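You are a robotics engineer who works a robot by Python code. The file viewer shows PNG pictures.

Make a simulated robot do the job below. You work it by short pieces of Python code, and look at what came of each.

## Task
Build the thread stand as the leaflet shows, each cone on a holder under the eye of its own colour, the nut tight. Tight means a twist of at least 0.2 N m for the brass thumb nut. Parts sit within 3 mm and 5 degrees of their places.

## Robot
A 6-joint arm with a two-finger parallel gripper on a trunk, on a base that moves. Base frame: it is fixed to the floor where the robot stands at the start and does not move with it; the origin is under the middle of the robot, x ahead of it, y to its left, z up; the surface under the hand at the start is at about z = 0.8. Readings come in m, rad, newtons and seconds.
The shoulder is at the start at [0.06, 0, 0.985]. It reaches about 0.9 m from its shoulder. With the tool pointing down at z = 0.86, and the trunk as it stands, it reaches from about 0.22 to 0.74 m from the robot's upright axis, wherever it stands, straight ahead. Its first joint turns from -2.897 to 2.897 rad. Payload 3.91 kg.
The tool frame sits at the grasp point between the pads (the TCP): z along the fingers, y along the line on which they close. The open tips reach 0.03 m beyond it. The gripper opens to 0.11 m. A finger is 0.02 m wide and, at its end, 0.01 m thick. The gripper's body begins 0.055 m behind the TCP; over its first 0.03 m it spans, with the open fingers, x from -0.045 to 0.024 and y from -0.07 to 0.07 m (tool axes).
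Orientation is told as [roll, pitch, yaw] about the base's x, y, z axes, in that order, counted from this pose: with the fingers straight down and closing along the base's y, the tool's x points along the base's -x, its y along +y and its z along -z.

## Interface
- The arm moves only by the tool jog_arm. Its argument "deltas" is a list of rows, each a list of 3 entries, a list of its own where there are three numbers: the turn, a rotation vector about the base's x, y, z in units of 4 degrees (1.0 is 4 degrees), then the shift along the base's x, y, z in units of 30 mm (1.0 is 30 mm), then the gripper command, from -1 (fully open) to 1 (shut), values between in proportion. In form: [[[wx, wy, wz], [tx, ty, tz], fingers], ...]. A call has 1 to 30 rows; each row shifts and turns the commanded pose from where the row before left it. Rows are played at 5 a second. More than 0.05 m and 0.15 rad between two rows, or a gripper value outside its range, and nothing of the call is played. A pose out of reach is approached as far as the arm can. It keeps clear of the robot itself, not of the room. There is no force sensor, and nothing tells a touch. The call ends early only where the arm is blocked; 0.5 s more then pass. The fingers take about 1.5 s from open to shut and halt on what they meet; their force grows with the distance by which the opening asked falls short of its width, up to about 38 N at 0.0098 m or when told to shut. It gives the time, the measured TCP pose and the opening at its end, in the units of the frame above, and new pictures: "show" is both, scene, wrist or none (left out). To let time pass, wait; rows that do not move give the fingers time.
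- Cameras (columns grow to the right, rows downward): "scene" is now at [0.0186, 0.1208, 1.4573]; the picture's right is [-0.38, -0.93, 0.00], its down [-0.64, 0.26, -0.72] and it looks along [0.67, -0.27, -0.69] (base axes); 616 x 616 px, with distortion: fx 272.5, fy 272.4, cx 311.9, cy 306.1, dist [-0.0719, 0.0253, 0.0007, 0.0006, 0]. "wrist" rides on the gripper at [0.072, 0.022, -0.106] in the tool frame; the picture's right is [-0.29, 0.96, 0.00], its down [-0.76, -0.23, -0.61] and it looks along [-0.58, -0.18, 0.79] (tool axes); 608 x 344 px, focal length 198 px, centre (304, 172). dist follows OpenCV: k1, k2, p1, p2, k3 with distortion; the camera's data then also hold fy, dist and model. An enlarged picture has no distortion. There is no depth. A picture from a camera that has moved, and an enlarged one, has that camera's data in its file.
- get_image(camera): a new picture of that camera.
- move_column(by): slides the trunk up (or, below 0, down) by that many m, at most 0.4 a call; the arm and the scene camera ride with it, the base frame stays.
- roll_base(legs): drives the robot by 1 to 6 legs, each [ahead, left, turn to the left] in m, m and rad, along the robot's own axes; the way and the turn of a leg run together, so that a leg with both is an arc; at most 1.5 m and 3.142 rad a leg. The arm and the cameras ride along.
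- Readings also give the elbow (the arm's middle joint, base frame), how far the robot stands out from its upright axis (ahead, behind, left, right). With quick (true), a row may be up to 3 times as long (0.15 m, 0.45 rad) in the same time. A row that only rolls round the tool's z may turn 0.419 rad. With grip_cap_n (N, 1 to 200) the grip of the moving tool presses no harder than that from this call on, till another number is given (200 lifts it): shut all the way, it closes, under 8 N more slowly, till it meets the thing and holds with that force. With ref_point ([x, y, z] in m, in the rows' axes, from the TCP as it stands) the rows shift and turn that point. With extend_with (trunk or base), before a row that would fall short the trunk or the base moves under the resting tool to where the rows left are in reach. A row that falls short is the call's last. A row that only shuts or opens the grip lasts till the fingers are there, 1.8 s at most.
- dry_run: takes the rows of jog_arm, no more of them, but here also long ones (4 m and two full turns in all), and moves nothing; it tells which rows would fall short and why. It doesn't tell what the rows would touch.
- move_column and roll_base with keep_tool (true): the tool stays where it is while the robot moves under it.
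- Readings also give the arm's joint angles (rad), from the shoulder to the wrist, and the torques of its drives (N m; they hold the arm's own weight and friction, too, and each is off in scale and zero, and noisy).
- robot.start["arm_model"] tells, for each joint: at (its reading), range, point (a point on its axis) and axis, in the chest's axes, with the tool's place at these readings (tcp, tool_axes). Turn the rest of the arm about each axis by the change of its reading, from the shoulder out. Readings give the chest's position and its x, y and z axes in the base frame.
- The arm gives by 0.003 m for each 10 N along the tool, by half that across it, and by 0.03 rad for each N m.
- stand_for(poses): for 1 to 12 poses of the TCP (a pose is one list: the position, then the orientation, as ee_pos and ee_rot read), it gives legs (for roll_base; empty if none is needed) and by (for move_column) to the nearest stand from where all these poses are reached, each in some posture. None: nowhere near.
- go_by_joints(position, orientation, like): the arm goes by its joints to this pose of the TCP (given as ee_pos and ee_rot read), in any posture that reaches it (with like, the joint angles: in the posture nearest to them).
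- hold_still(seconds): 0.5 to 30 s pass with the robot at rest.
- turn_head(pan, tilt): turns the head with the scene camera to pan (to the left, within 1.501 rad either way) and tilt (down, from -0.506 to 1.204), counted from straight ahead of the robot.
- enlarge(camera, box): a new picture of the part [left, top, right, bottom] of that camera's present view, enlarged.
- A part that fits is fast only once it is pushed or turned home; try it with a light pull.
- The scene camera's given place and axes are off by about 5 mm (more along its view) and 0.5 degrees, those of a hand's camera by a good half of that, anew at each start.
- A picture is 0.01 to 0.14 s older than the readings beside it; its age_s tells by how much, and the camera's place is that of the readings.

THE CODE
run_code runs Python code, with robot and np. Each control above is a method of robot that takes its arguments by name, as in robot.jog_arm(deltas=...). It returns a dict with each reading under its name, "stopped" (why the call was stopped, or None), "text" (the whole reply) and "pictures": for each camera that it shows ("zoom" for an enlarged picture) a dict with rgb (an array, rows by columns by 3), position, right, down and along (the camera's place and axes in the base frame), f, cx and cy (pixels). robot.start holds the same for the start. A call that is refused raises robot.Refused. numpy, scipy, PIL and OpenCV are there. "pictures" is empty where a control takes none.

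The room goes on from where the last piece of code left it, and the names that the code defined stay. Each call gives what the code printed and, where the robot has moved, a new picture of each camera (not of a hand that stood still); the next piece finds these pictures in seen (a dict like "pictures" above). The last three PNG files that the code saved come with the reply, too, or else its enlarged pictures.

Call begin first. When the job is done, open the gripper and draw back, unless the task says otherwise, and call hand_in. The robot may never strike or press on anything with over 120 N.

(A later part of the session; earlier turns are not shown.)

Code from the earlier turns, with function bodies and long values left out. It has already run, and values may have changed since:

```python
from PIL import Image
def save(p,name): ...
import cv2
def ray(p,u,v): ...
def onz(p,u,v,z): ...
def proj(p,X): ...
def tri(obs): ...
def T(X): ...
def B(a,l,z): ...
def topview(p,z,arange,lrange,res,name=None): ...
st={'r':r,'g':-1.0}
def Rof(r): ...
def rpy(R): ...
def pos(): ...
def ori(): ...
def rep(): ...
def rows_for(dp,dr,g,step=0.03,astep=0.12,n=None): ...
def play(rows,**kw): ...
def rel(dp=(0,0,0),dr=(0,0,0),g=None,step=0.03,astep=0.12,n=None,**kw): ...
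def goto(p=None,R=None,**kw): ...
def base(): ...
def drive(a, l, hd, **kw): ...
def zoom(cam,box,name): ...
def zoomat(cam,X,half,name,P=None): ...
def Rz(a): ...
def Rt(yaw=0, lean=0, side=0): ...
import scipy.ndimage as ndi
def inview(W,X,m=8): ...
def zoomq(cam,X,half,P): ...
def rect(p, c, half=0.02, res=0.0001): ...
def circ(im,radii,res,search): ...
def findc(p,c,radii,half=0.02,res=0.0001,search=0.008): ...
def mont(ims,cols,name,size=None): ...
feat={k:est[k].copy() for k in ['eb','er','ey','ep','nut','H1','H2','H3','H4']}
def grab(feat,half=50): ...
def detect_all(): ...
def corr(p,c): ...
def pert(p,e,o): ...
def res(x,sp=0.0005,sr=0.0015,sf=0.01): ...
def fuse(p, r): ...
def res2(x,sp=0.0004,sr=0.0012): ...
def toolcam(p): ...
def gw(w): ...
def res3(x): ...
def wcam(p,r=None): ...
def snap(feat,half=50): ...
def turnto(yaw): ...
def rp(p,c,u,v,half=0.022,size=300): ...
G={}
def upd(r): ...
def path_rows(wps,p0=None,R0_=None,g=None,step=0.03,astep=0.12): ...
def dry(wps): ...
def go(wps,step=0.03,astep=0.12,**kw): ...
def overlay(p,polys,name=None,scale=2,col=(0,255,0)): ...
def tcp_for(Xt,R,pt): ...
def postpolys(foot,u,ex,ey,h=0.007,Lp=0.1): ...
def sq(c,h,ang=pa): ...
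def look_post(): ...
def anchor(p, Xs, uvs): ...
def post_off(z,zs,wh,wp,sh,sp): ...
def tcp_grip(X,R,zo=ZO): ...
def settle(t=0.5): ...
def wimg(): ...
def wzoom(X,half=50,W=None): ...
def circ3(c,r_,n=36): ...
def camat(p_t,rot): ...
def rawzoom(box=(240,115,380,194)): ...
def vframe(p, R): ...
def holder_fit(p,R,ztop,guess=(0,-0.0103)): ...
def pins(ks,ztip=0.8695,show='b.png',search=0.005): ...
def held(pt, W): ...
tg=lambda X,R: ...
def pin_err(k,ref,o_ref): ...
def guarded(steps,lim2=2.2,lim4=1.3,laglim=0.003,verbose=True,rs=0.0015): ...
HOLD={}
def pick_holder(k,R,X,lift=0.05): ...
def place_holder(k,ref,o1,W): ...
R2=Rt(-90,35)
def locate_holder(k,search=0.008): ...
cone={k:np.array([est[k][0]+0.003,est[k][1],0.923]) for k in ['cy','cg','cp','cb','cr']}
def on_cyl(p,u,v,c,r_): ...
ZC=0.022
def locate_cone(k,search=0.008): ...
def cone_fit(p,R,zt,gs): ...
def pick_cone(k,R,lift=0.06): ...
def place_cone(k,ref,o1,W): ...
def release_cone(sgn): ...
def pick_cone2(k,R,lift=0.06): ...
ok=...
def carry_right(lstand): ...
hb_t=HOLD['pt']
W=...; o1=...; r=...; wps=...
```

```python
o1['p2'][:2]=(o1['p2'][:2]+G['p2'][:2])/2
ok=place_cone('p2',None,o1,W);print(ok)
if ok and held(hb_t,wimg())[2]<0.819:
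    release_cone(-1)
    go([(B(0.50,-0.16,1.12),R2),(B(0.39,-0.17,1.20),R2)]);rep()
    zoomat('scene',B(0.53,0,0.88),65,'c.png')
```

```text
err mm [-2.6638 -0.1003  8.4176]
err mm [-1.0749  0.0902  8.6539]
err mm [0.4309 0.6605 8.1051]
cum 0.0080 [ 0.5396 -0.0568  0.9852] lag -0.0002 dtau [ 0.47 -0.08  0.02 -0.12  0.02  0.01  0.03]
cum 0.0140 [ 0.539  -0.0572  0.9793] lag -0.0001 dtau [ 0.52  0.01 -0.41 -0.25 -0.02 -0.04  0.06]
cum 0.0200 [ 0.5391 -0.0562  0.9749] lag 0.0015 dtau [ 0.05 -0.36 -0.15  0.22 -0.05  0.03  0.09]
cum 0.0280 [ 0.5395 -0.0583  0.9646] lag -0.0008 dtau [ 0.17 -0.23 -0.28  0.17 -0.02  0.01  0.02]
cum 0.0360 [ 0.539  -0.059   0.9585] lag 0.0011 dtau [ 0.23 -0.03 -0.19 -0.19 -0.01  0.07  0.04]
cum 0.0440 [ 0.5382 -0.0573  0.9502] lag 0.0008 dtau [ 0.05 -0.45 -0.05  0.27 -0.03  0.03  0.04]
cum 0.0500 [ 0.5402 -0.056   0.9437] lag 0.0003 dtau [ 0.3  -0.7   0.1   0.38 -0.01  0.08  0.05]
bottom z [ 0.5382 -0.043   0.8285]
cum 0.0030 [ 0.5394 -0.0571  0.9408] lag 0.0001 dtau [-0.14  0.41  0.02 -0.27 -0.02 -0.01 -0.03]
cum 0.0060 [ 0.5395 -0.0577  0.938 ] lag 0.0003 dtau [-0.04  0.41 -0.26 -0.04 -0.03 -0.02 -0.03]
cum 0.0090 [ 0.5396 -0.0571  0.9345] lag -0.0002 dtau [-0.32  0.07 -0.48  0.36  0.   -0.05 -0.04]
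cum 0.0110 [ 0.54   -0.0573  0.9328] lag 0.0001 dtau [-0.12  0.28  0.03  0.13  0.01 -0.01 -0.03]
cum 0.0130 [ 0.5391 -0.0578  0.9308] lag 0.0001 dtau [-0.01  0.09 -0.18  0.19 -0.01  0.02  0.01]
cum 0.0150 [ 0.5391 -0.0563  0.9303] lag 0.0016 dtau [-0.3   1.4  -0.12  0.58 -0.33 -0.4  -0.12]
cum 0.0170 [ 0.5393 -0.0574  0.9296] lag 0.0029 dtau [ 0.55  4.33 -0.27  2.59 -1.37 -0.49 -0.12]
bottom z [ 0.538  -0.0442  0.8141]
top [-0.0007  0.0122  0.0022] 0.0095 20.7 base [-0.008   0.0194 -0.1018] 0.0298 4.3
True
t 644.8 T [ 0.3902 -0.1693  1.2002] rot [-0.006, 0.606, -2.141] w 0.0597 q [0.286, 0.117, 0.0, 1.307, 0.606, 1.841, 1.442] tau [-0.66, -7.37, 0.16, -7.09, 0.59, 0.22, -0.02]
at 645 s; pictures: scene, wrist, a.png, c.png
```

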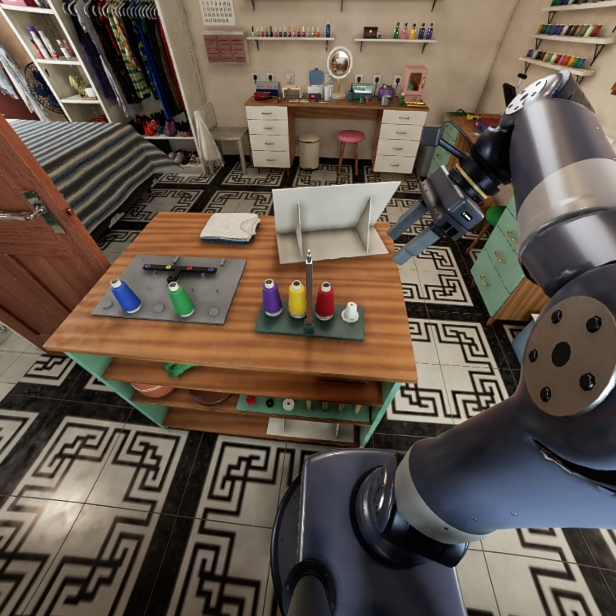

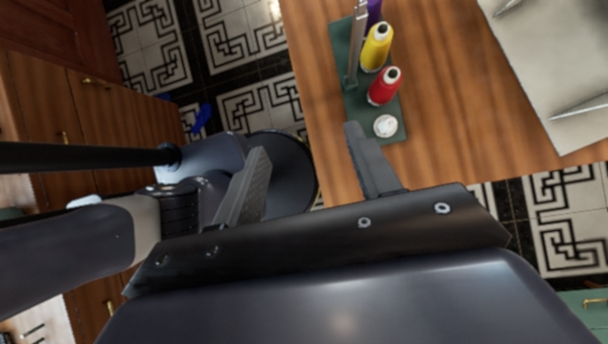

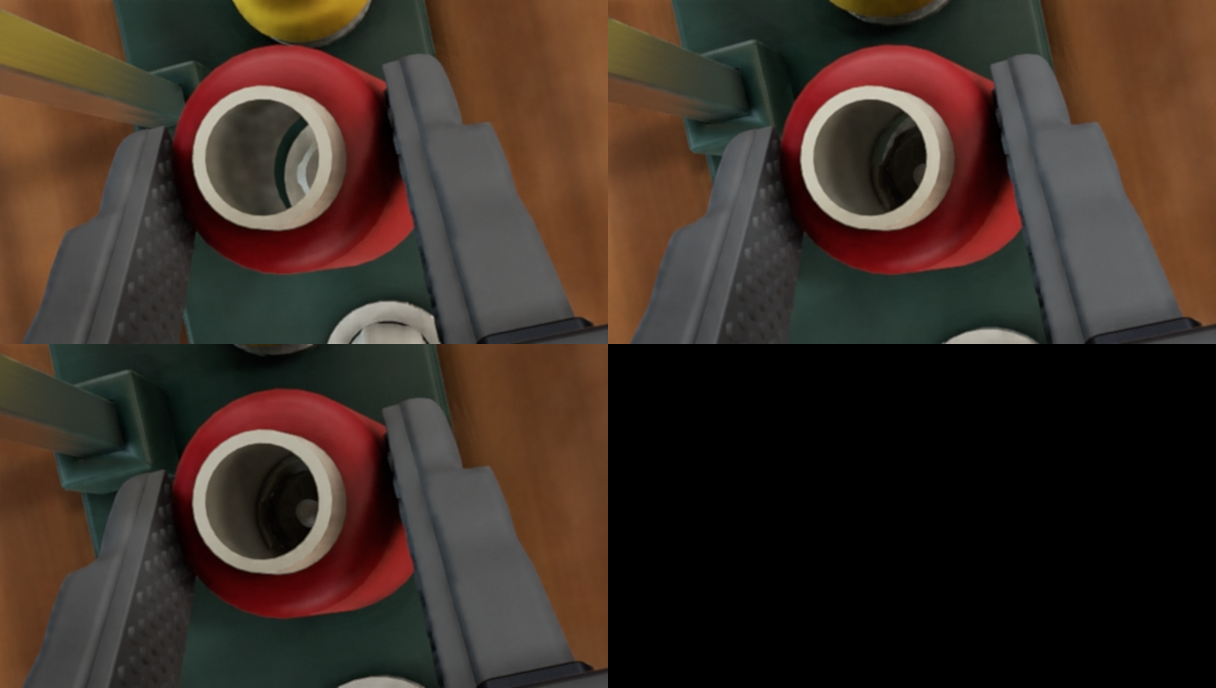

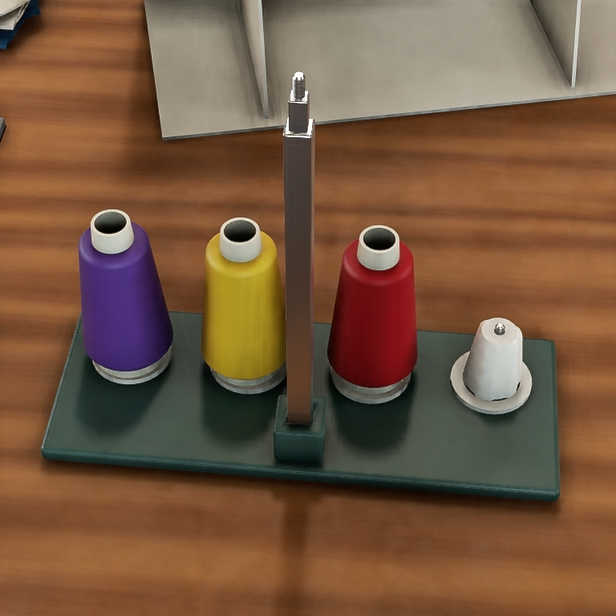

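```python
drive(-0.01,0.33,0);upd(robot.turn_head(pan=-0.2,tilt=0.8));st['g']=gw(0.066)
wps=[(B(0.50,0.52,1.10),R2),(tcp_grip(cone['cb']+[0,0,0.08],R2,ZC),R2),(tcp_grip(cone['cb']+[0,0,0.045],R2,ZC),R2)]
r=dry(wps+[(tcp_grip(cone['cb']-[0,0,0.021],R2,ZC),R2)])
if 'every row' in r['text']:
    go(wps);settle();ok=pick_cone2('cb',R2);print(ok)
```

```text
base T [-0.0081  0.3408  0.    ] hd -0.0015133223538371654 [0.1725, 0.2952, 0.9853]
every row is in reach
cb [0.522  0.5648 0.924 ] [-0.2  1.4  0. ] 0.0093 16.7
cb [0.5215 0.5642 0.924 ] [-0.5 -0.6  0. ] 0.0094 16.0
cb [0.5219 0.5646 0.924 ] [-0.1 -0.2  0. ] 0.0094 16.9
grip offset [-0.2469 -0.9242  1.0069]
t 656.3 T [0.5222 0.5528 0.92  ] rot [-0.003, 0.612, -2.139] w 0.066 q [-0.194, 0.689, 0.0, 1.414, 0.716, 1.035, 1.391] tau [-0.31, -16.34, 0.12, -5.81, 0.57, 0.13, 0.0]
t 658.7 T [0.5233 0.5524 0.9195] rot [0.004, 0.61, -2.128] w 0.0422 q [-0.192, 0.691, 0.0, 1.412, 0.714, 1.037, 1.382] tau [-0.05, -16.76, 0.35, -5.96, 0.68, 0.18, 0.01]
t 661.5 T [0.5226 0.5523 0.9799] rot [0.004, 0.61, -2.128] w 0.0422 q [-0.194, 0.606, 0.0, 1.347, 0.665, 1.152, 1.491] tau [-0.24, -15.66, 0.05, -6.56, 0.75, 0.05, 0.0]
top [-0.0003  0.0125  0.004 ] 0.0095 18.1 base [-0.0006  0.0131 -0.1   ] 0.0296 3.2
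top [-0.      0.0122  0.004 ] 0.0095 18.1 base [-0.0077  0.02   -0.1   ] 0.0294 4.3
top shift mm [ 0.24 -0.24  0.  ]
True
at 662 s; pictures: scene, wrist, b.png
```

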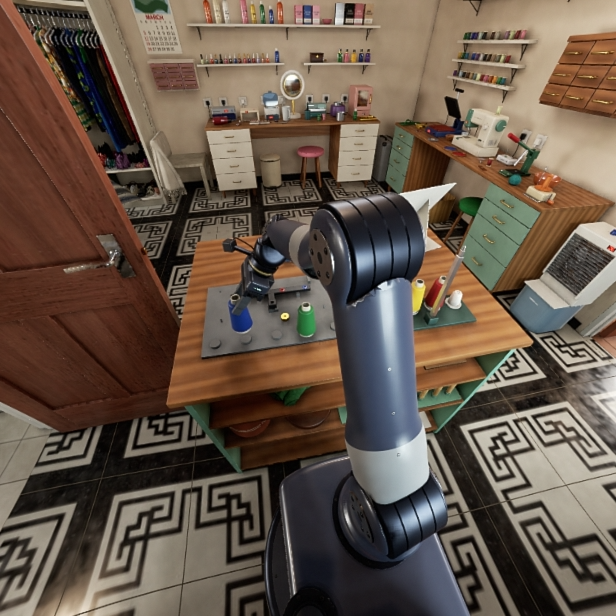

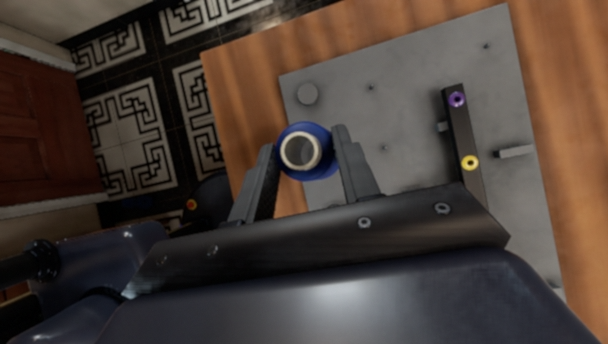

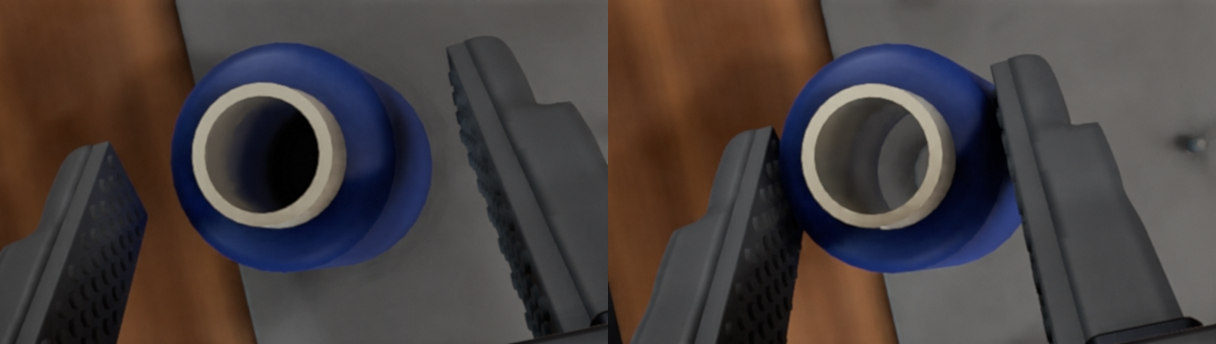

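```python
hb_t=HOLD['pt']
if carry_right(-0.21):
    wps=[(B(0.40,-0.19,1.23),R2),(B(0.535,-0.19,1.12),R2),(tg(G['p1']+[0,-0.055,0.025],R2),R2)]
    r=dry(wps)
    go(wps,step=0.02);settle();rep()
    o1,W=pins(['p1']);print('held',held(hb_t,W));cone_fit(rawzoom((230,110,390,200)),HOLD['R'],HOLD['zt'],HOLD['gs']);
```

```text
every row is in reach
base T [-0.0093 -0.2072  0.    ] hd 0.011486677646162735 [-0.1195, -0.1692, 0.9846]
t 669.3 T [ 0.3804 -0.1748  1.2305] rot [0.003, 0.608, -2.131] w 0.0422 q [0.26, 0.105, 0.0, 1.23, 0.628, 1.906, 1.497] tau [-0.54, -8.27, 0.26, -7.36, 0.68, 0.01, 0.03]
every row is in reach
t 675.2 T [ 0.5352 -0.1881  1.0084] rot [0.001, 0.608, -2.131] w 0.0422 q [0.209, 0.604, 0.0, 1.258, 0.602, 1.445, 1.236] tau [-0.29, -15.71, 0.14, -6.67, 0.77, 0.27, 0.0]
p1 [ 0.5348 -0.1223  0.8695] [0.32 0.52] 0.0014 8.8
held [ 0.5352 -0.1762  0.8942]
top [-0.      0.0122  0.004 ] 0.0095 24.0 base [-0.0078  0.0201 -0.1   ] 0.0294 5.3
at 675 s; pictures: scene, wrist, b.png
```

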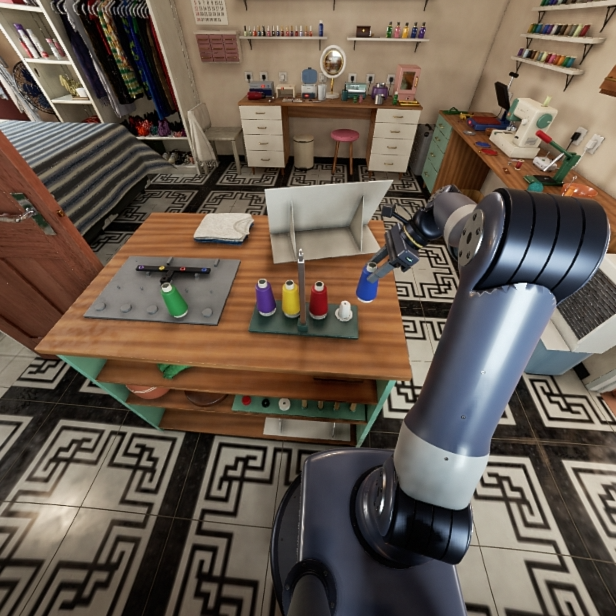

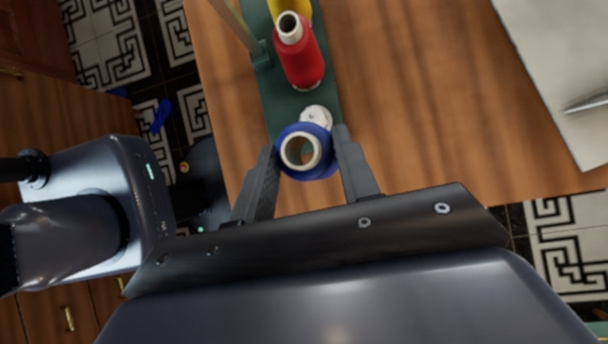

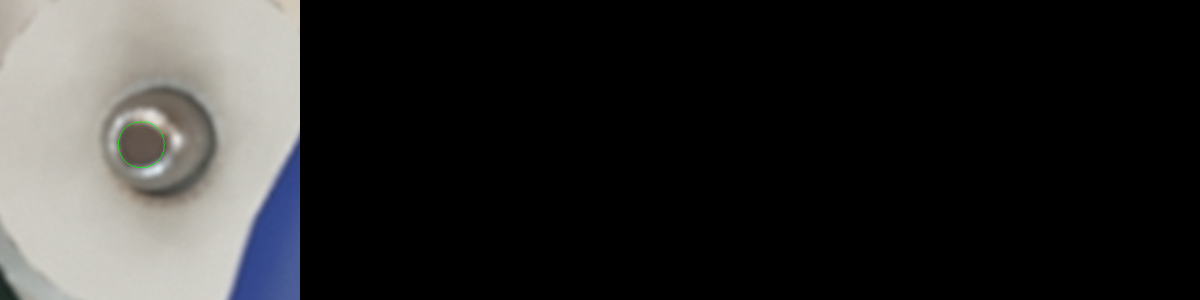

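```python
o1['p1'][:2]=(o1['p1'][:2]+G['p1'][:2])/2
ok=place_cone('p1',None,o1,W);print(ok)
if ok and held(hb_t,wimg())[2]<0.819:
    release_cone(-1)
    go([(B(0.50,-0.20,1.12),R2),(B(0.39,-0.20,1.20),R2)]);rep()
    zoomat('scene',B(0.53,0,0.88),65,'c.png')
```

```text
err mm [-1.6307 -2.3798  7.5636]
err mm [-0.6338 -1.1013  7.9213]
err mm [-0.0489  0.1216  7.1206]
cum 0.0080 [ 0.5352 -0.134   0.9847] lag 0.0026 dtau [ 0.48  0.13  0.28 -0.26  0.    0.05 -0.04]
cum 0.0140 [ 0.5347 -0.1341  0.9772] lag 0.0011 dtau [ 0.23  0.07 -0.16 -0.2   0.02  0.04 -0.09]
cum 0.0200 [ 0.535  -0.1324  0.9712] lag 0.0011 dtau [ 0.58 -0.09 -0.07  0.09 -0.03  0.06  0.01]
cum 0.0280 [ 0.5358 -0.1332  0.9635] lag 0.0014 dtau [ 0.72 -0.09 -0.09 -0.04  0.01  0.09 -0.08]
cum 0.0360 [ 0.5352 -0.1322  0.9575] lag 0.0034 dtau [ 0.65  0.1   0.28  0.36 -0.01  0.05 -0.06]
bottom z [ 0.5351 -0.1198  0.8432]
bottom z [ 0.5351 -0.1198  0.8432]
top [-0.      0.0122  0.004 ] 0.0095 22.0 base [-0.0078  0.0204 -0.1   ] 0.0294 4.6
True
at 687 s; pictures: scene, wrist, a.png
```

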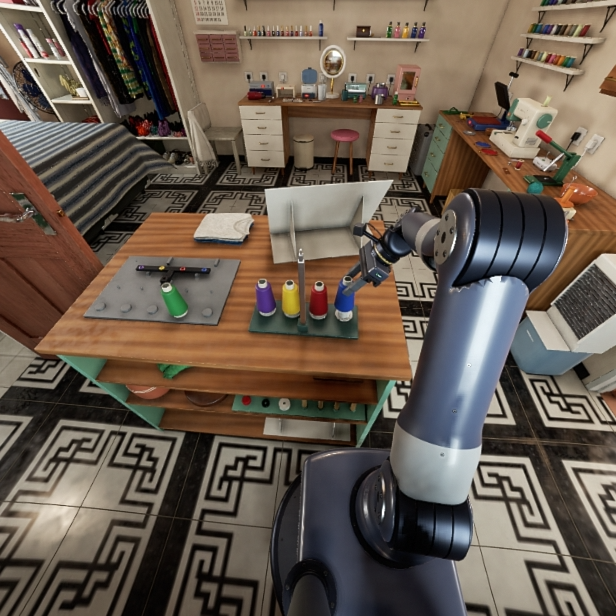

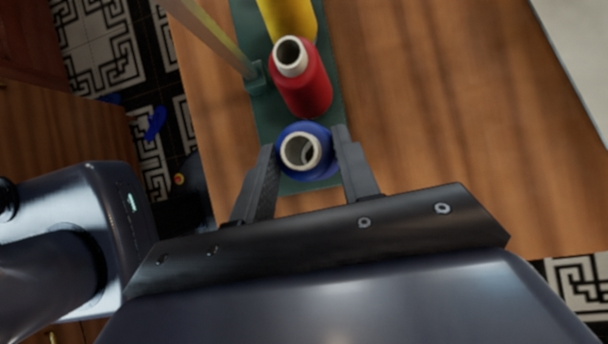

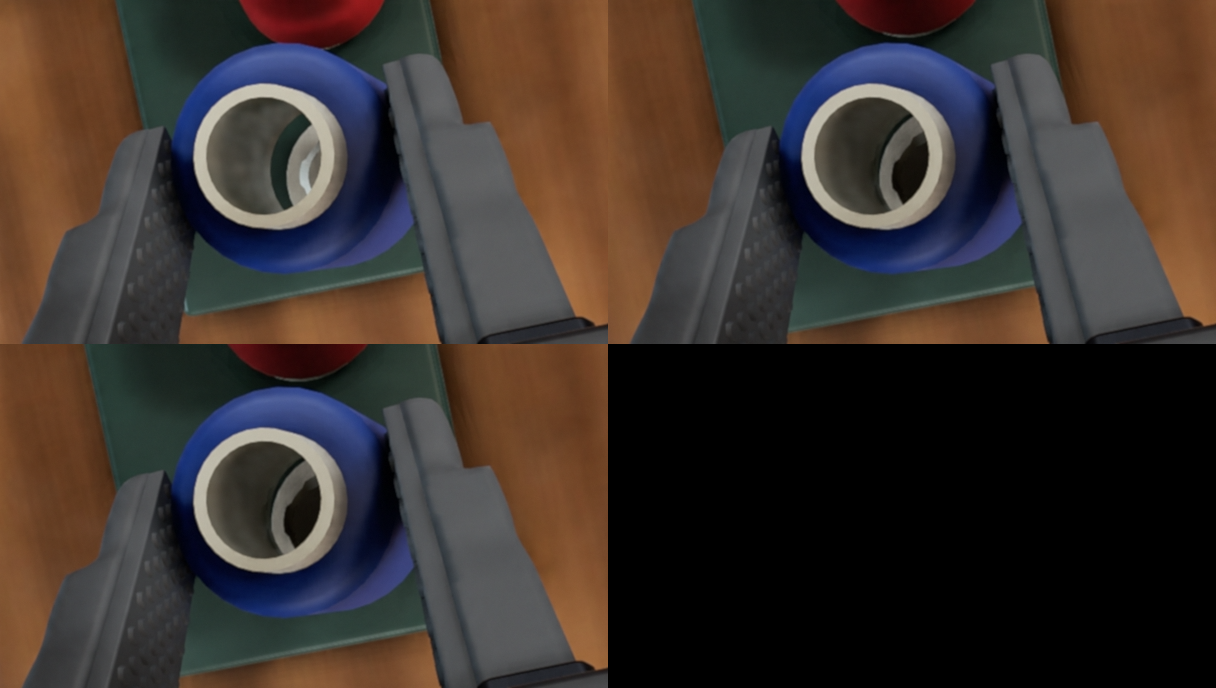

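```python
rel(B(0,-0.0015,0),n=1);settle()
ok,c=guarded([0.008,0.007],lim2=3,lim4=1.8,laglim=0.005,rs=0.002)
if ok: ok,c=guarded([0.003]*3+[0.002]*6,lim2=3.5,lim4=2.0,laglim=0.005)
h=held(hb_t,wimg());print(ok,h)
if not ok and h[2]<0.819:
    release_cone(-1)
    go([(B(0.50,-0.20,1.12),R2),(B(0.39,-0.20,1.20),R2)]);rep()
    zoomat('scene',B(0.53,0,0.88),65,'c.png')
```

```text
cum 0.0080 [ 0.5349 -0.1359  0.9491] lag 0.0025 dtau [-0.12 -0.38 -0.1  -0.23 -0.05 -0.01  0.09]
cum 0.0150 [ 0.5367 -0.1341  0.9403] lag 0.0007 dtau [ 0.05 -0.27 -0.04 -0.06 -0.05  0.    0.04]
cum 0.0030 [ 0.5368 -0.1335  0.9365] lag -0.0008 dtau [ 0.01  0.02  0.36  0.32  0.03 -0.01  0.  ]
cum 0.0060 [ 0.536  -0.1329  0.9346] lag 0.0003 dtau [0.12 0.17 0.12 0.23 0.01 0.   0.01]
cum 0.0090 [ 0.5352 -0.1348  0.9313] lag 0.0000 dtau [-0.1  -0.32  0.41 -0.07  0.06  0.04  0.01]
cum 0.0110 [ 0.5351 -0.1334  0.9306] lag 0.0013 dtau [-0.15 -0.15  0.2  -0.01 -0.01  0.    0.01]
cum 0.0130 [ 0.5347 -0.1354  0.9295] lag 0.0022 dtau [-0.33  1.06 -0.1   0.92 -0.17  0.01  0.02]
cum 0.0150 [ 0.5346 -0.1355  0.9294] lag 0.0041 dtau [ 0.02  3.8  -0.05  2.4  -0.73 -0.21  0.  ]
False [ 0.5355 -0.1235  0.8158]
t 704.5 T [ 0.3906 -0.1999  1.2003] rot [-0.008, 0.616, -2.148] w 0.0601 q [0.323, 0.145, 0.0, 1.283, 0.613, 1.869, 1.401] tau [-0.52, -8.01, -0.03, -7.32, 0.58, 0.21, 0.0]
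at 705 s; pictures: scene, wrist, c.png
```

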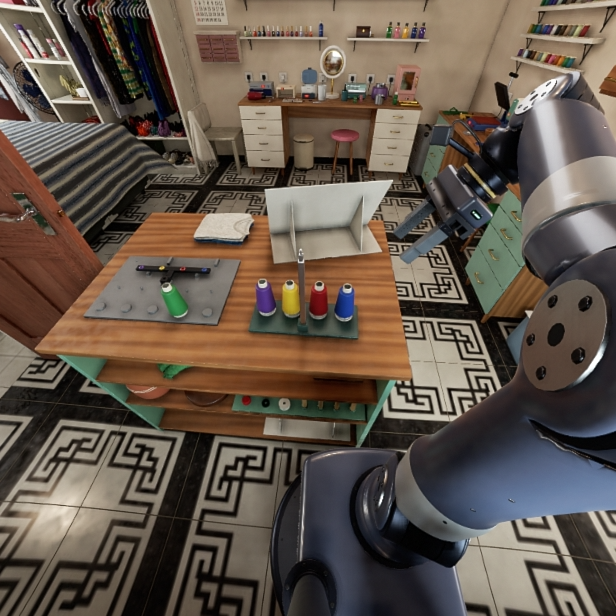

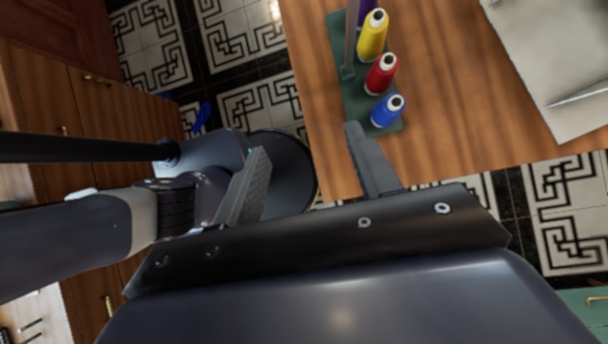

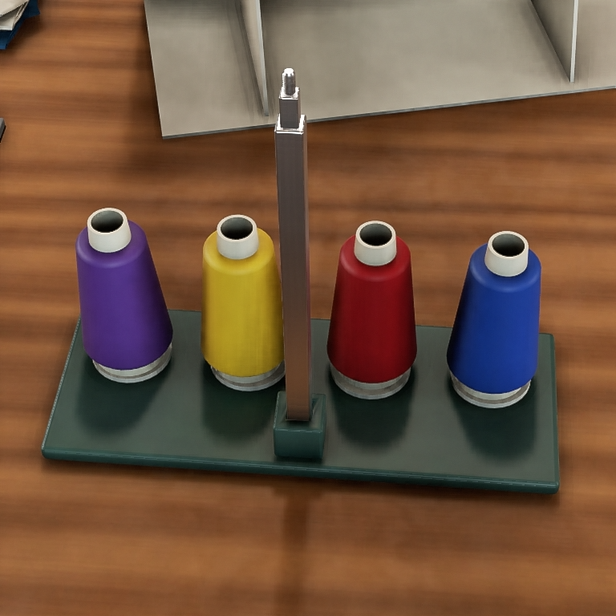

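```python
drive(-0.01,0.36,0);drive(0.015,0.38,0);upd(robot.turn_head(pan=-0.05,tilt=0.8));st['g']=gw(0.045)
Rc=Rt(-0.65,0)
go([(B(0.50,0.42,1.12),Rt(-30,5)),(B(0.66,0.473,1.0),Rc),(B(0.68,0.473,0.92),Rc)]);settle();rep()
hubc=np.array([0.636,0.473,0.838])
W=wimg();c1=wzoom([0.655,0.473,0.83],70,W);save(c1,'a.png')
cf={k:feat[k] for k in ['eb','er','ey','ep']};cf['hub']=hubc;cv=[snap(cf)]
go([(B(0.68,0.473,0.95),Rc),(B(0.66,0.50,0.95),Rt(-70,0))]);settle();rep();cv.append(snap(cf))
c2=wzoom([0.655,0.473,0.83],70);save(c2,'b.png')
go([(B(0.66,0.47,0.97),Rt(0,0)),(B(0.66,0.46,0.97),Rt(80,0))]);settle();rep();cv.append(snap(cf))
mont([rect(v['z']['hub'],hubc,0.03) for v in cv],3,'c.png',400)
```

```text
base T [-0.0182  0.3391  0.    ] hd 0.011486677646162735 [0.1709, 0.2987, 0.9845]
base T [0.02   0.3871 0.    ] hd 0.009486677646162733 [0.2203, 0.3148, 0.9848]
t 715.3 T [0.6799 0.4735 0.922 ] rot [0.003, -0.001, -0.577] w 0.0451 q [-0.136, 0.969, 0.0, 0.778, 0.003, 1.391, 0.154] tau [0.18, -21.19, 0.12, -6.82, -0.04, 0.04, 0.04]
t 718.6 T [0.6642 0.4994 0.9479] rot [-0.004, 0.004, -1.789] w 0.0451 q [-0.185, 0.908, 0.0, 0.808, 0.002, 1.429, 1.415] tau [-0.13, -20.38, 0.36, -6.86, 0.01, 0.04, -0.02]
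t 724.3 T [0.658  0.461  0.9692] rot [0.004, -0.001, 0.831] w 0.0451 q [-0.12, 0.857, 0.0, 0.838, 0.003, 1.45, -1.271] tau [-0.45, -19.65, 0.2, -7.03, -0.01, 0.05, 0.04]
at 724 s; pictures: scene, wrist, a.png, b.png, c.png
```

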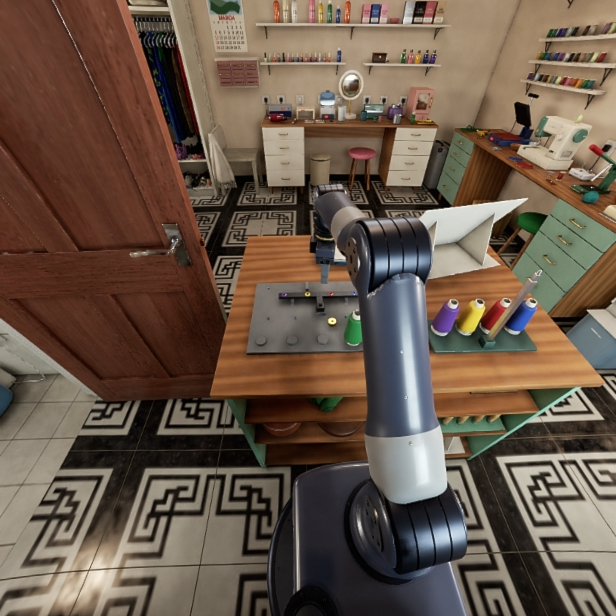

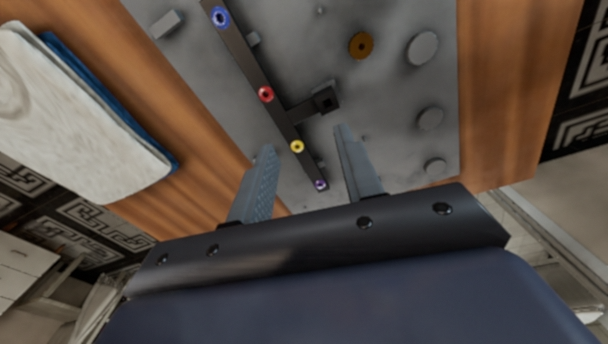

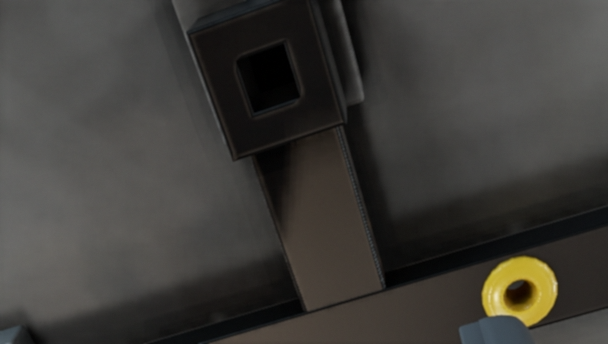

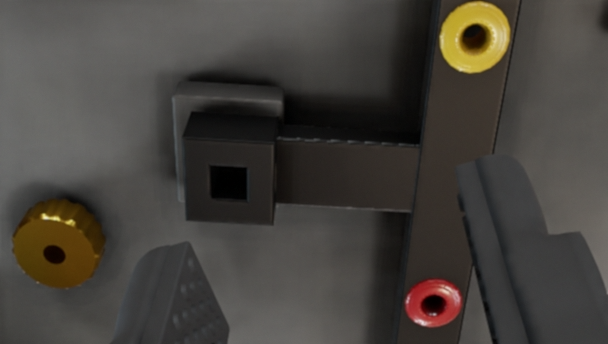

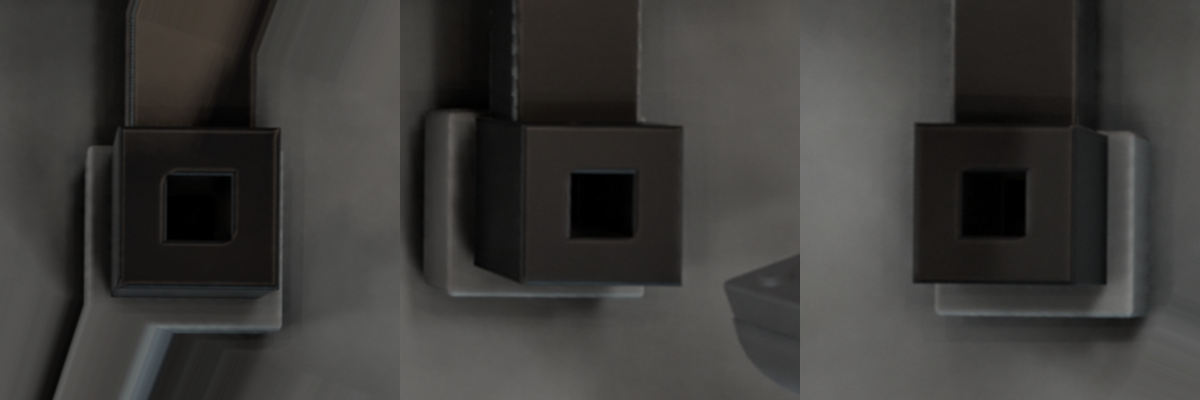

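```python
X,e=tri([rp(cv[i]['z']['hub'],hubc,*uv,half=0.03,size=400) for i,uv in enumerate([(199,206),(203.5,204),(193.5,203)])]);hubc2=T(X);print('hub',hubc2,e)
for n,(p,q) in dict(stemL=((386,289),(419,146)),stemR=((305,312),(413,211))).items():
    X,e=tri([(c1,*p),(c2,*q)]);print(n,T(X),e)
for k in ['eb','er','ey','ep']:
    ob=[]
    for v in cv:
        if k in v['z']:
            Xc,r_,s_,vis=findc(v['z'][k],feat[k],np.arange(0.008,0.0088,0.0002),half=0.016,search=0.004);print(k,Xc,round(float(s_),1))
# hub height from its side face
print(T(onz(c2,192,112,0.820)),T(onz(c2,184,138,hubc2[2])))
```

```text
hub [0.6353 0.4733 0.8395] [0.0004 0.0003 0.0002]
stemL [0.6853 0.4828 0.8312] [0. 0.]
stemR [0.6858 0.4626 0.8291] [0.0001 0.0001]
eb [0.6939 0.3549 0.8323] 15.8
eb [0.6942 0.356  0.8323] 11.9
eb [0.6943 0.3555 0.8323] 16.2
er [0.6947 0.4334 0.8323] 11.0
er [0.695  0.4337 0.8323] 14.7
er [0.695  0.4338 0.8323] 14.2
ey [0.6953 0.5119 0.8323] 16.3
ey [0.6958 0.5117 0.8323] 21.2
ey [0.6956 0.5116 0.8323] 21.6
ep [0.6962 0.5906 0.8323] 17.2
ep [0.6965 0.5896 0.8323] 12.2
[0.6235 0.4847 0.82  ] [0.6242 0.4854 0.8395]
at 724 s; pictures: none, as the robot has not moved
```

```python
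hubc=hubc2.copy();Rc=Rt(-0.55,0);st['g']=gw(0.040)
gpt=np.array([hubc[0]+0.0337,hubc[1]-0.0003,0.842])
go([(B(0.67,0.473,0.97),Rt(30,0)),(B(*(gpt+[0,0,0.10])),Rc),(B(*(gpt+[0,0,0.035])),Rc)]);settle();rep()
def findsq(p,c,half_s=0.005,ang=0,search=0.005,res=0.0001,half=0.022,outer=0.012):
    im=rect(p,c,half,res);g=ndi.gaussian_filter(im.astype(np.float32).mean(2),1.5);n=im.shape[0]//2
    k=int((half_s+0.0015)/res);yy,xx=np.mgrid[-k:k+1,-k:k+1]*res
    ca,sa=np.cos(ang),np.sin(ang);u=xx*ca+yy*sa;v=-xx*sa+yy*ca;d=np.maximum(abs(u),abs(v))-half_s
    ker=(np.exp(-(d-0.0005)**2/2/0.0003**2)).astype(np.float32);k2=(np.exp(-(d+0.0005)**2/2/0.0003**2)).astype(np.float32)
    sc=cv2.filter2D(g,-1,ker/ker.sum()-k2/k2.sum());m=int(search/res);sub=sc[n-m:n+m+1,n-m:n+m+1];i,j=np.unravel_index(sub.argmax(),sub.shape)
    X=np.array([c[0]-(i-m)*res,c[1]-(j-m)*res,c[2]]);vis=np.clip((im/255.)**0.6*255,0,255).astype(np.uint8)
    for h in [half_s,outer]:
        pts=np.array([[n+j-m+(sx*ca-sy*sa)*h/res,n+i-m+(sx*sa+sy*ca)*h/res] for sx,sy in [(1,1),(1,-1),(-1,-1),(-1,1)]])
        cv2.polylines(vis,[np.round(pts).astype(np.int32)],True,(0,255,0),1)
    return X,sub.max(),vis
X,s_,vis=findsq(wzoom(hubc,50),hubc,ang=0.01);print(X,s_)
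d=X+[0.0337,-0.0003,0]-T(pos());d[2]=0.842-pos()[2];print(d)
if np.hypot(*d[:2])<0.004:
    rel(B(d[0],d[1],-0.01),n=2);rel(B(0,0,d[2]+0.01),step=0.005);settle();rep()
    X,s_,vis=findsq(wzoom(hubc,60),hubc,ang=0.01);print(X,s_,X+[0.0337,-0.0003,0]-T(pos()))
Image.fromarray(vis).save('a.png');save(rawzoom((200,60,400,173)),'b.png')
```

```text
t 728.5 T [0.6667 0.4725 0.8767] rot [0.002, 0.006, -0.573] w 0.04 q [-0.136, 0.976, 0.0, 0.904, 0.003, 1.264, 0.15] tau [-0.19, -20.28, 0.14, -6.61, 0.0, 0.12, -0.01]
[0.6347 0.4738 0.8395] 15.201425
[ 0.0017  0.001  -0.0347]
t 731.1 T [0.6689 0.4717 0.8426] rot [0.002, 0.006, -0.573] w 0.04 q [-0.14, 1.028, 0.0, 0.915, 0.003, 1.201, 0.152] tau [-0.22, -21.59, 0.4, -6.26, -0.01, 0.02, 0.01]
[0.6356 0.4722 0.8395] 13.792075 [ 0.0005  0.0002 -0.0031]
at 731 s; pictures: scene, wrist, a.png, b.png
```

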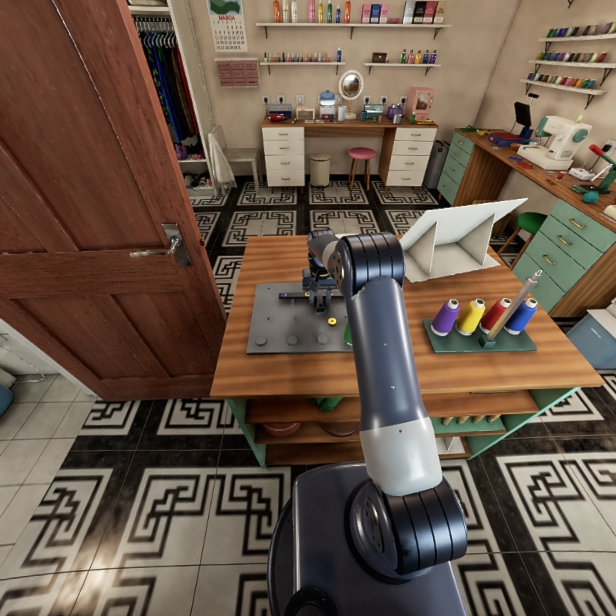

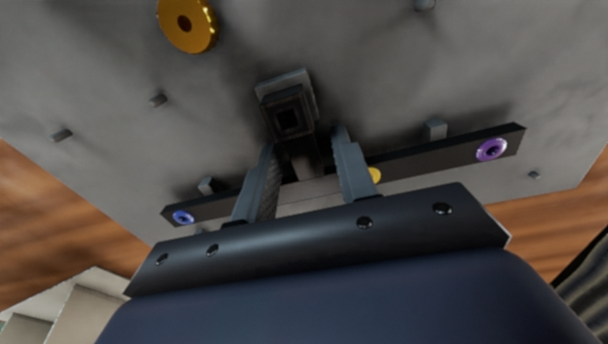

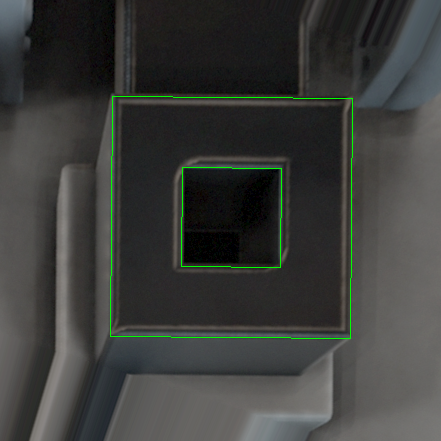

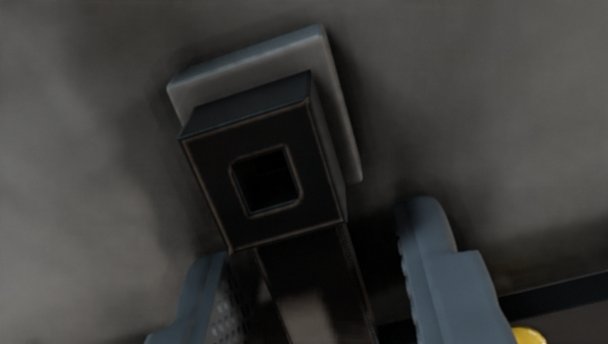

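```python
Rg=ori();pg=pos();hoff=X-T(pg)
def arm_fit(show='a.png'):
    ims=[];out={}
    z=robot.enlarge(camera='wrist',box=[235,88,335,145])['pictures']['zoom']
    Xh,s_,vis=findsq(vframe(z,Rg),hoff,ang=0.01);out['hub']=Xh;ims.append(cv2.resize(vis,(400,400)))
    for k,box in [('eb',[133,190,233,247]),('ep',[440,122,540,179])]:
        z=robot.enlarge(camera='wrist',box=box)['pictures']['zoom']
        Xe,r_,s2,vis=findc(vframe(z,Rg),feat[k]-T(pg),np.arange(0.008,0.0088,0.0002),half=0.016,search=0.006);out[k]=Xe;ims.append(cv2.resize(vis,(400,400)))
    print(out,'angle',np.degrees(np.arctan2(out['ep'][0]-out['eb'][0],out['ep'][1]-out['eb'][1])))
    if show: mont(ims,3,show)
    return out
a0=arm_fit('a.png')
rel(g=gw(0.024));rel(g=1.0,grip_cap_n=36);settle(0.8);rep();a1=arm_fit(None)
rel(B(0,0,0.015),step=0.003);rel(B(0,0,0.04),step=0.01);settle();rep();a2=arm_fit('b.png')
```

```text
{'hub': array([-0.0337,  0.0003, -0.0031]), 'eb': array([ 0.0256, -0.1181, -0.0103]), 'ep': array([ 0.0282,  0.1176, -0.0103])} angle 0.6334377919040322
t 733.5 T [0.6682 0.4718 0.8425] rot [0.0, 0.002, -0.573] w 0.019 q [-0.14, 1.026, 0.0, 0.922, 0.0, 1.196, 0.155] tau [-0.23, -21.19, 0.09, -6.1, 0.02, -0.02, 0.01]
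{'hub': array([-0.0332,  0.0001, -0.0031]), 'eb': array([ 0.0258, -0.118 , -0.0103]), 'ep': array([ 0.0289,  0.1177, -0.0103])} angle 0.754922239693819
t 736.5 T [0.6684 0.4754 0.8976] rot [-0.001, 0.002, -0.573] w 0.019 q [-0.143, 0.958, 0.0, 0.871, 0.0, 1.312, 0.159] tau [-0.12, -21.01, 0.29, -6.66, 0.0, 0.0, 0.01]
{'hub': array([-0.0295,  0.0001, -0.0031]), 'eb': array([ 0.0259, -0.118 , -0.0103]), 'ep': array([ 0.0289,  0.1177, -0.0103])} angle 0.7306258582257316
at 737 s; pictures: scene, wrist, a.png, b.png
```

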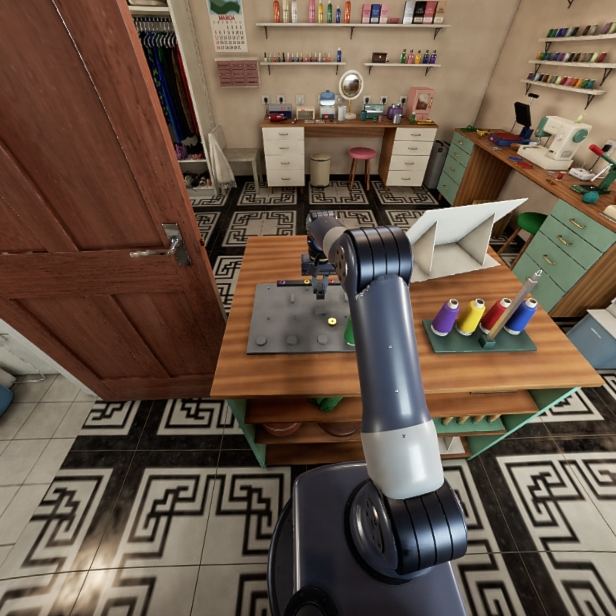

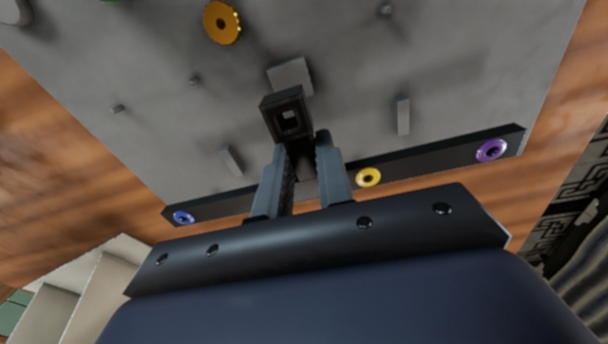

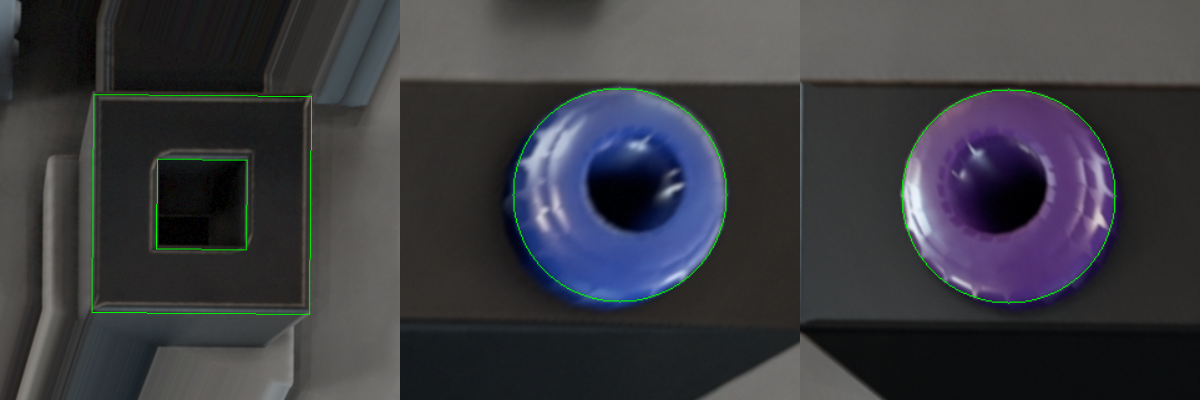

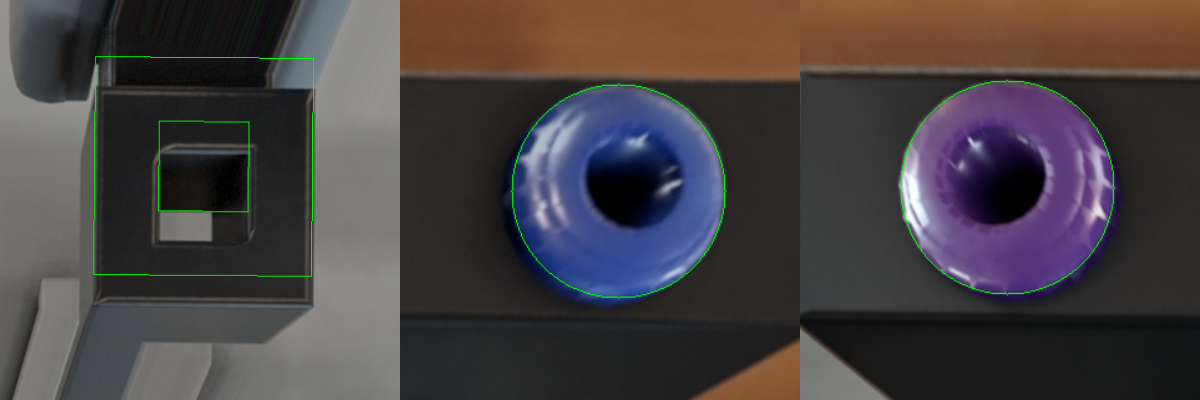

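```python
hubtop_t=Rg.T@B(-0.0329,0.0,-0.0031);hubbot_t=Rg.T@B(-0.0329,0.0,-0.0211)
Rpl=Rz(np.radians(-1.66+0.72))@Rg
go([(B(0.66,0.47,1.0),None),(B(0.53,0.42,1.16),None)],step=0.025)
drive(0.0,0.20,0);rep()
upd(robot.turn_head(pan=-0.35,tilt=0.55))
tip=np.array([0.4795,-0.005,1.091])
wps=[(tcp_for(tip+[0.03,0,0.02],Rpl,hubbot_t),Rpl)]
dry(wps);go(wps,step=0.02);settle();rep()
zw1=wzoom(tip-[0,0,0.015],45);save(zw1,'a.png')
zs1=zoomat('scene',B(*tip),25,'b.png')
print(proj(zw1,B(*tip)))
```

```text
base T [-0.0027  0.2039  0.    ] hd 0.003486677646162728 [0.1067, 0.1726, 0.9848]
t 741.3 T [0.5107 0.2357 1.163 ] rot [-0.002, 0.003, -0.574] w 0.019 q [-0.068, 0.414, 0.0, 0.956, 0.0, 1.772, 0.082] tau [-0.35, -13.1, 0.17, -7.58, -0.09, 0.17, 0.01]
every row is in reach
t 746.1 T [ 0.5402 -0.0073  1.1312] rot [0.001, 0.003, -0.582] w 0.019 q [0.415, 0.637, 0.0, 0.723, 0.002, 1.785, -0.393] tau [-0.43, -16.89, 0.09, -7.37, 0.03, 0.04, 0.03]
[[287.0022 191.1802]]
at 746 s; pictures: scene, wrist, a.png, b.png
```

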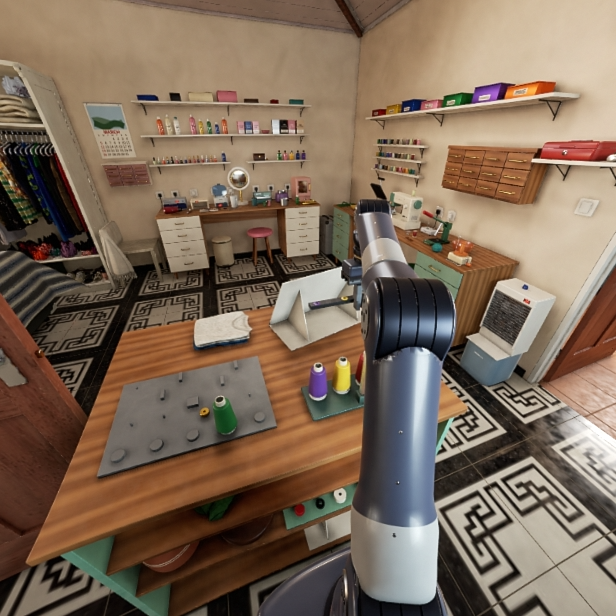

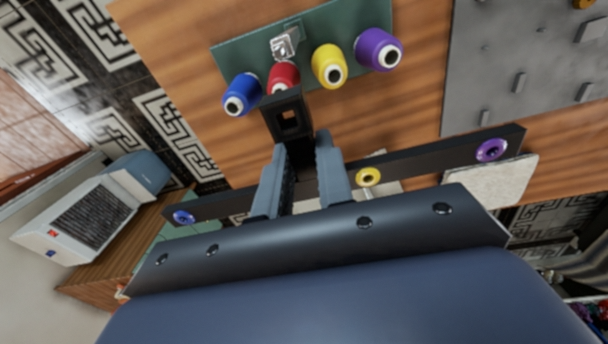

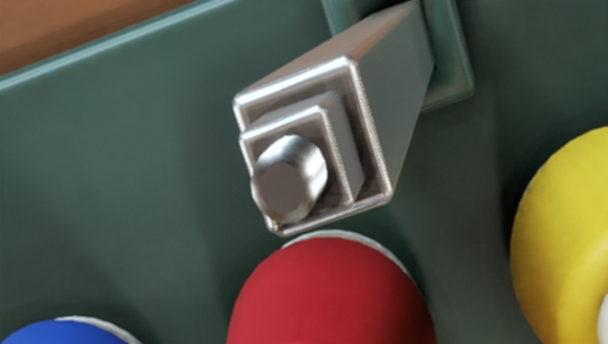

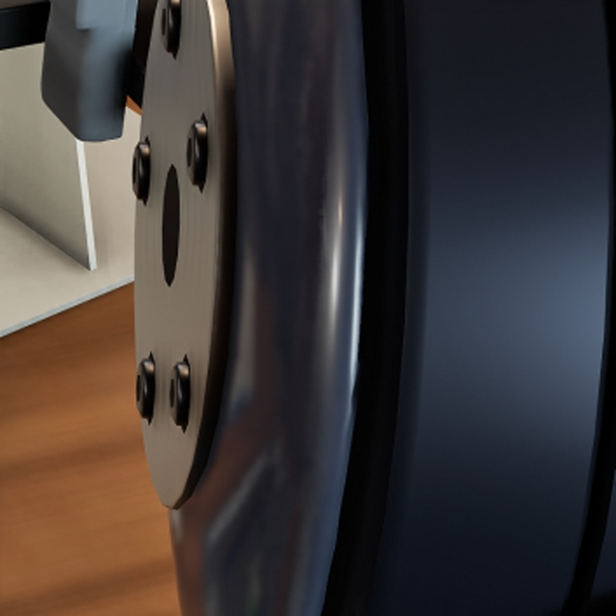

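```python
tv=[zw1]
rel(B(0.0,-0.06,0.0),step=0.015);settle();tv.append(wzoom(tip-[0,0,0.012],45))
rel(B(0.0,0.10,0.0),step=0.015);settle();tv.append(wzoom(tip-[0,0,0.012],45))
rel(B(0.0,-0.062,0.0),step=0.015);settle();tv.append(wzoom(tip-[0,0,0.012],45));rep()
ob=[];ims=[]
for p in tv:
    Xc,r_,s_,vis=findc(p,tip,np.arange(0.0014,0.0021,0.0001),half=0.014,res=0.00005,search=0.004);print(Xc,r_,s_);ob.append((p,*proj(p,B(*Xc))[0]));ims.append(vis)
X,e=tri(ob);print(T(X),e)
for p in tv: ims.append(rect(p,tip-[0,0,0.030],0.014,0.00005))
mont(ims,4,'a.png',380)
```

```text
t 752.1 T [ 0.5441 -0.0295  1.1319] rot [0.001, 0.003, -0.582] w 0.019 q [0.45, 0.681, 0.0, 0.649, 0.0, 1.815, -0.428] tau [-0.1, -17.41, 0.2, -7.22, 0.04, 0.03, 0.01]
[ 0.4815 -0.0012  1.091 ] 0.0014 8.318628
[ 0.4778 -0.008   1.091 ] 0.0018000000000000002 9.317954
[ 0.4789 -0.0034  1.091 ] 0.0014 9.339411
[ 0.4788 -0.0047  1.091 ] 0.002 9.023473
[ 0.4797 -0.0048  1.0838] [0.0036 0.002  0.0016 0.0006]
at 752 s; pictures: scene, wrist, a.png
```

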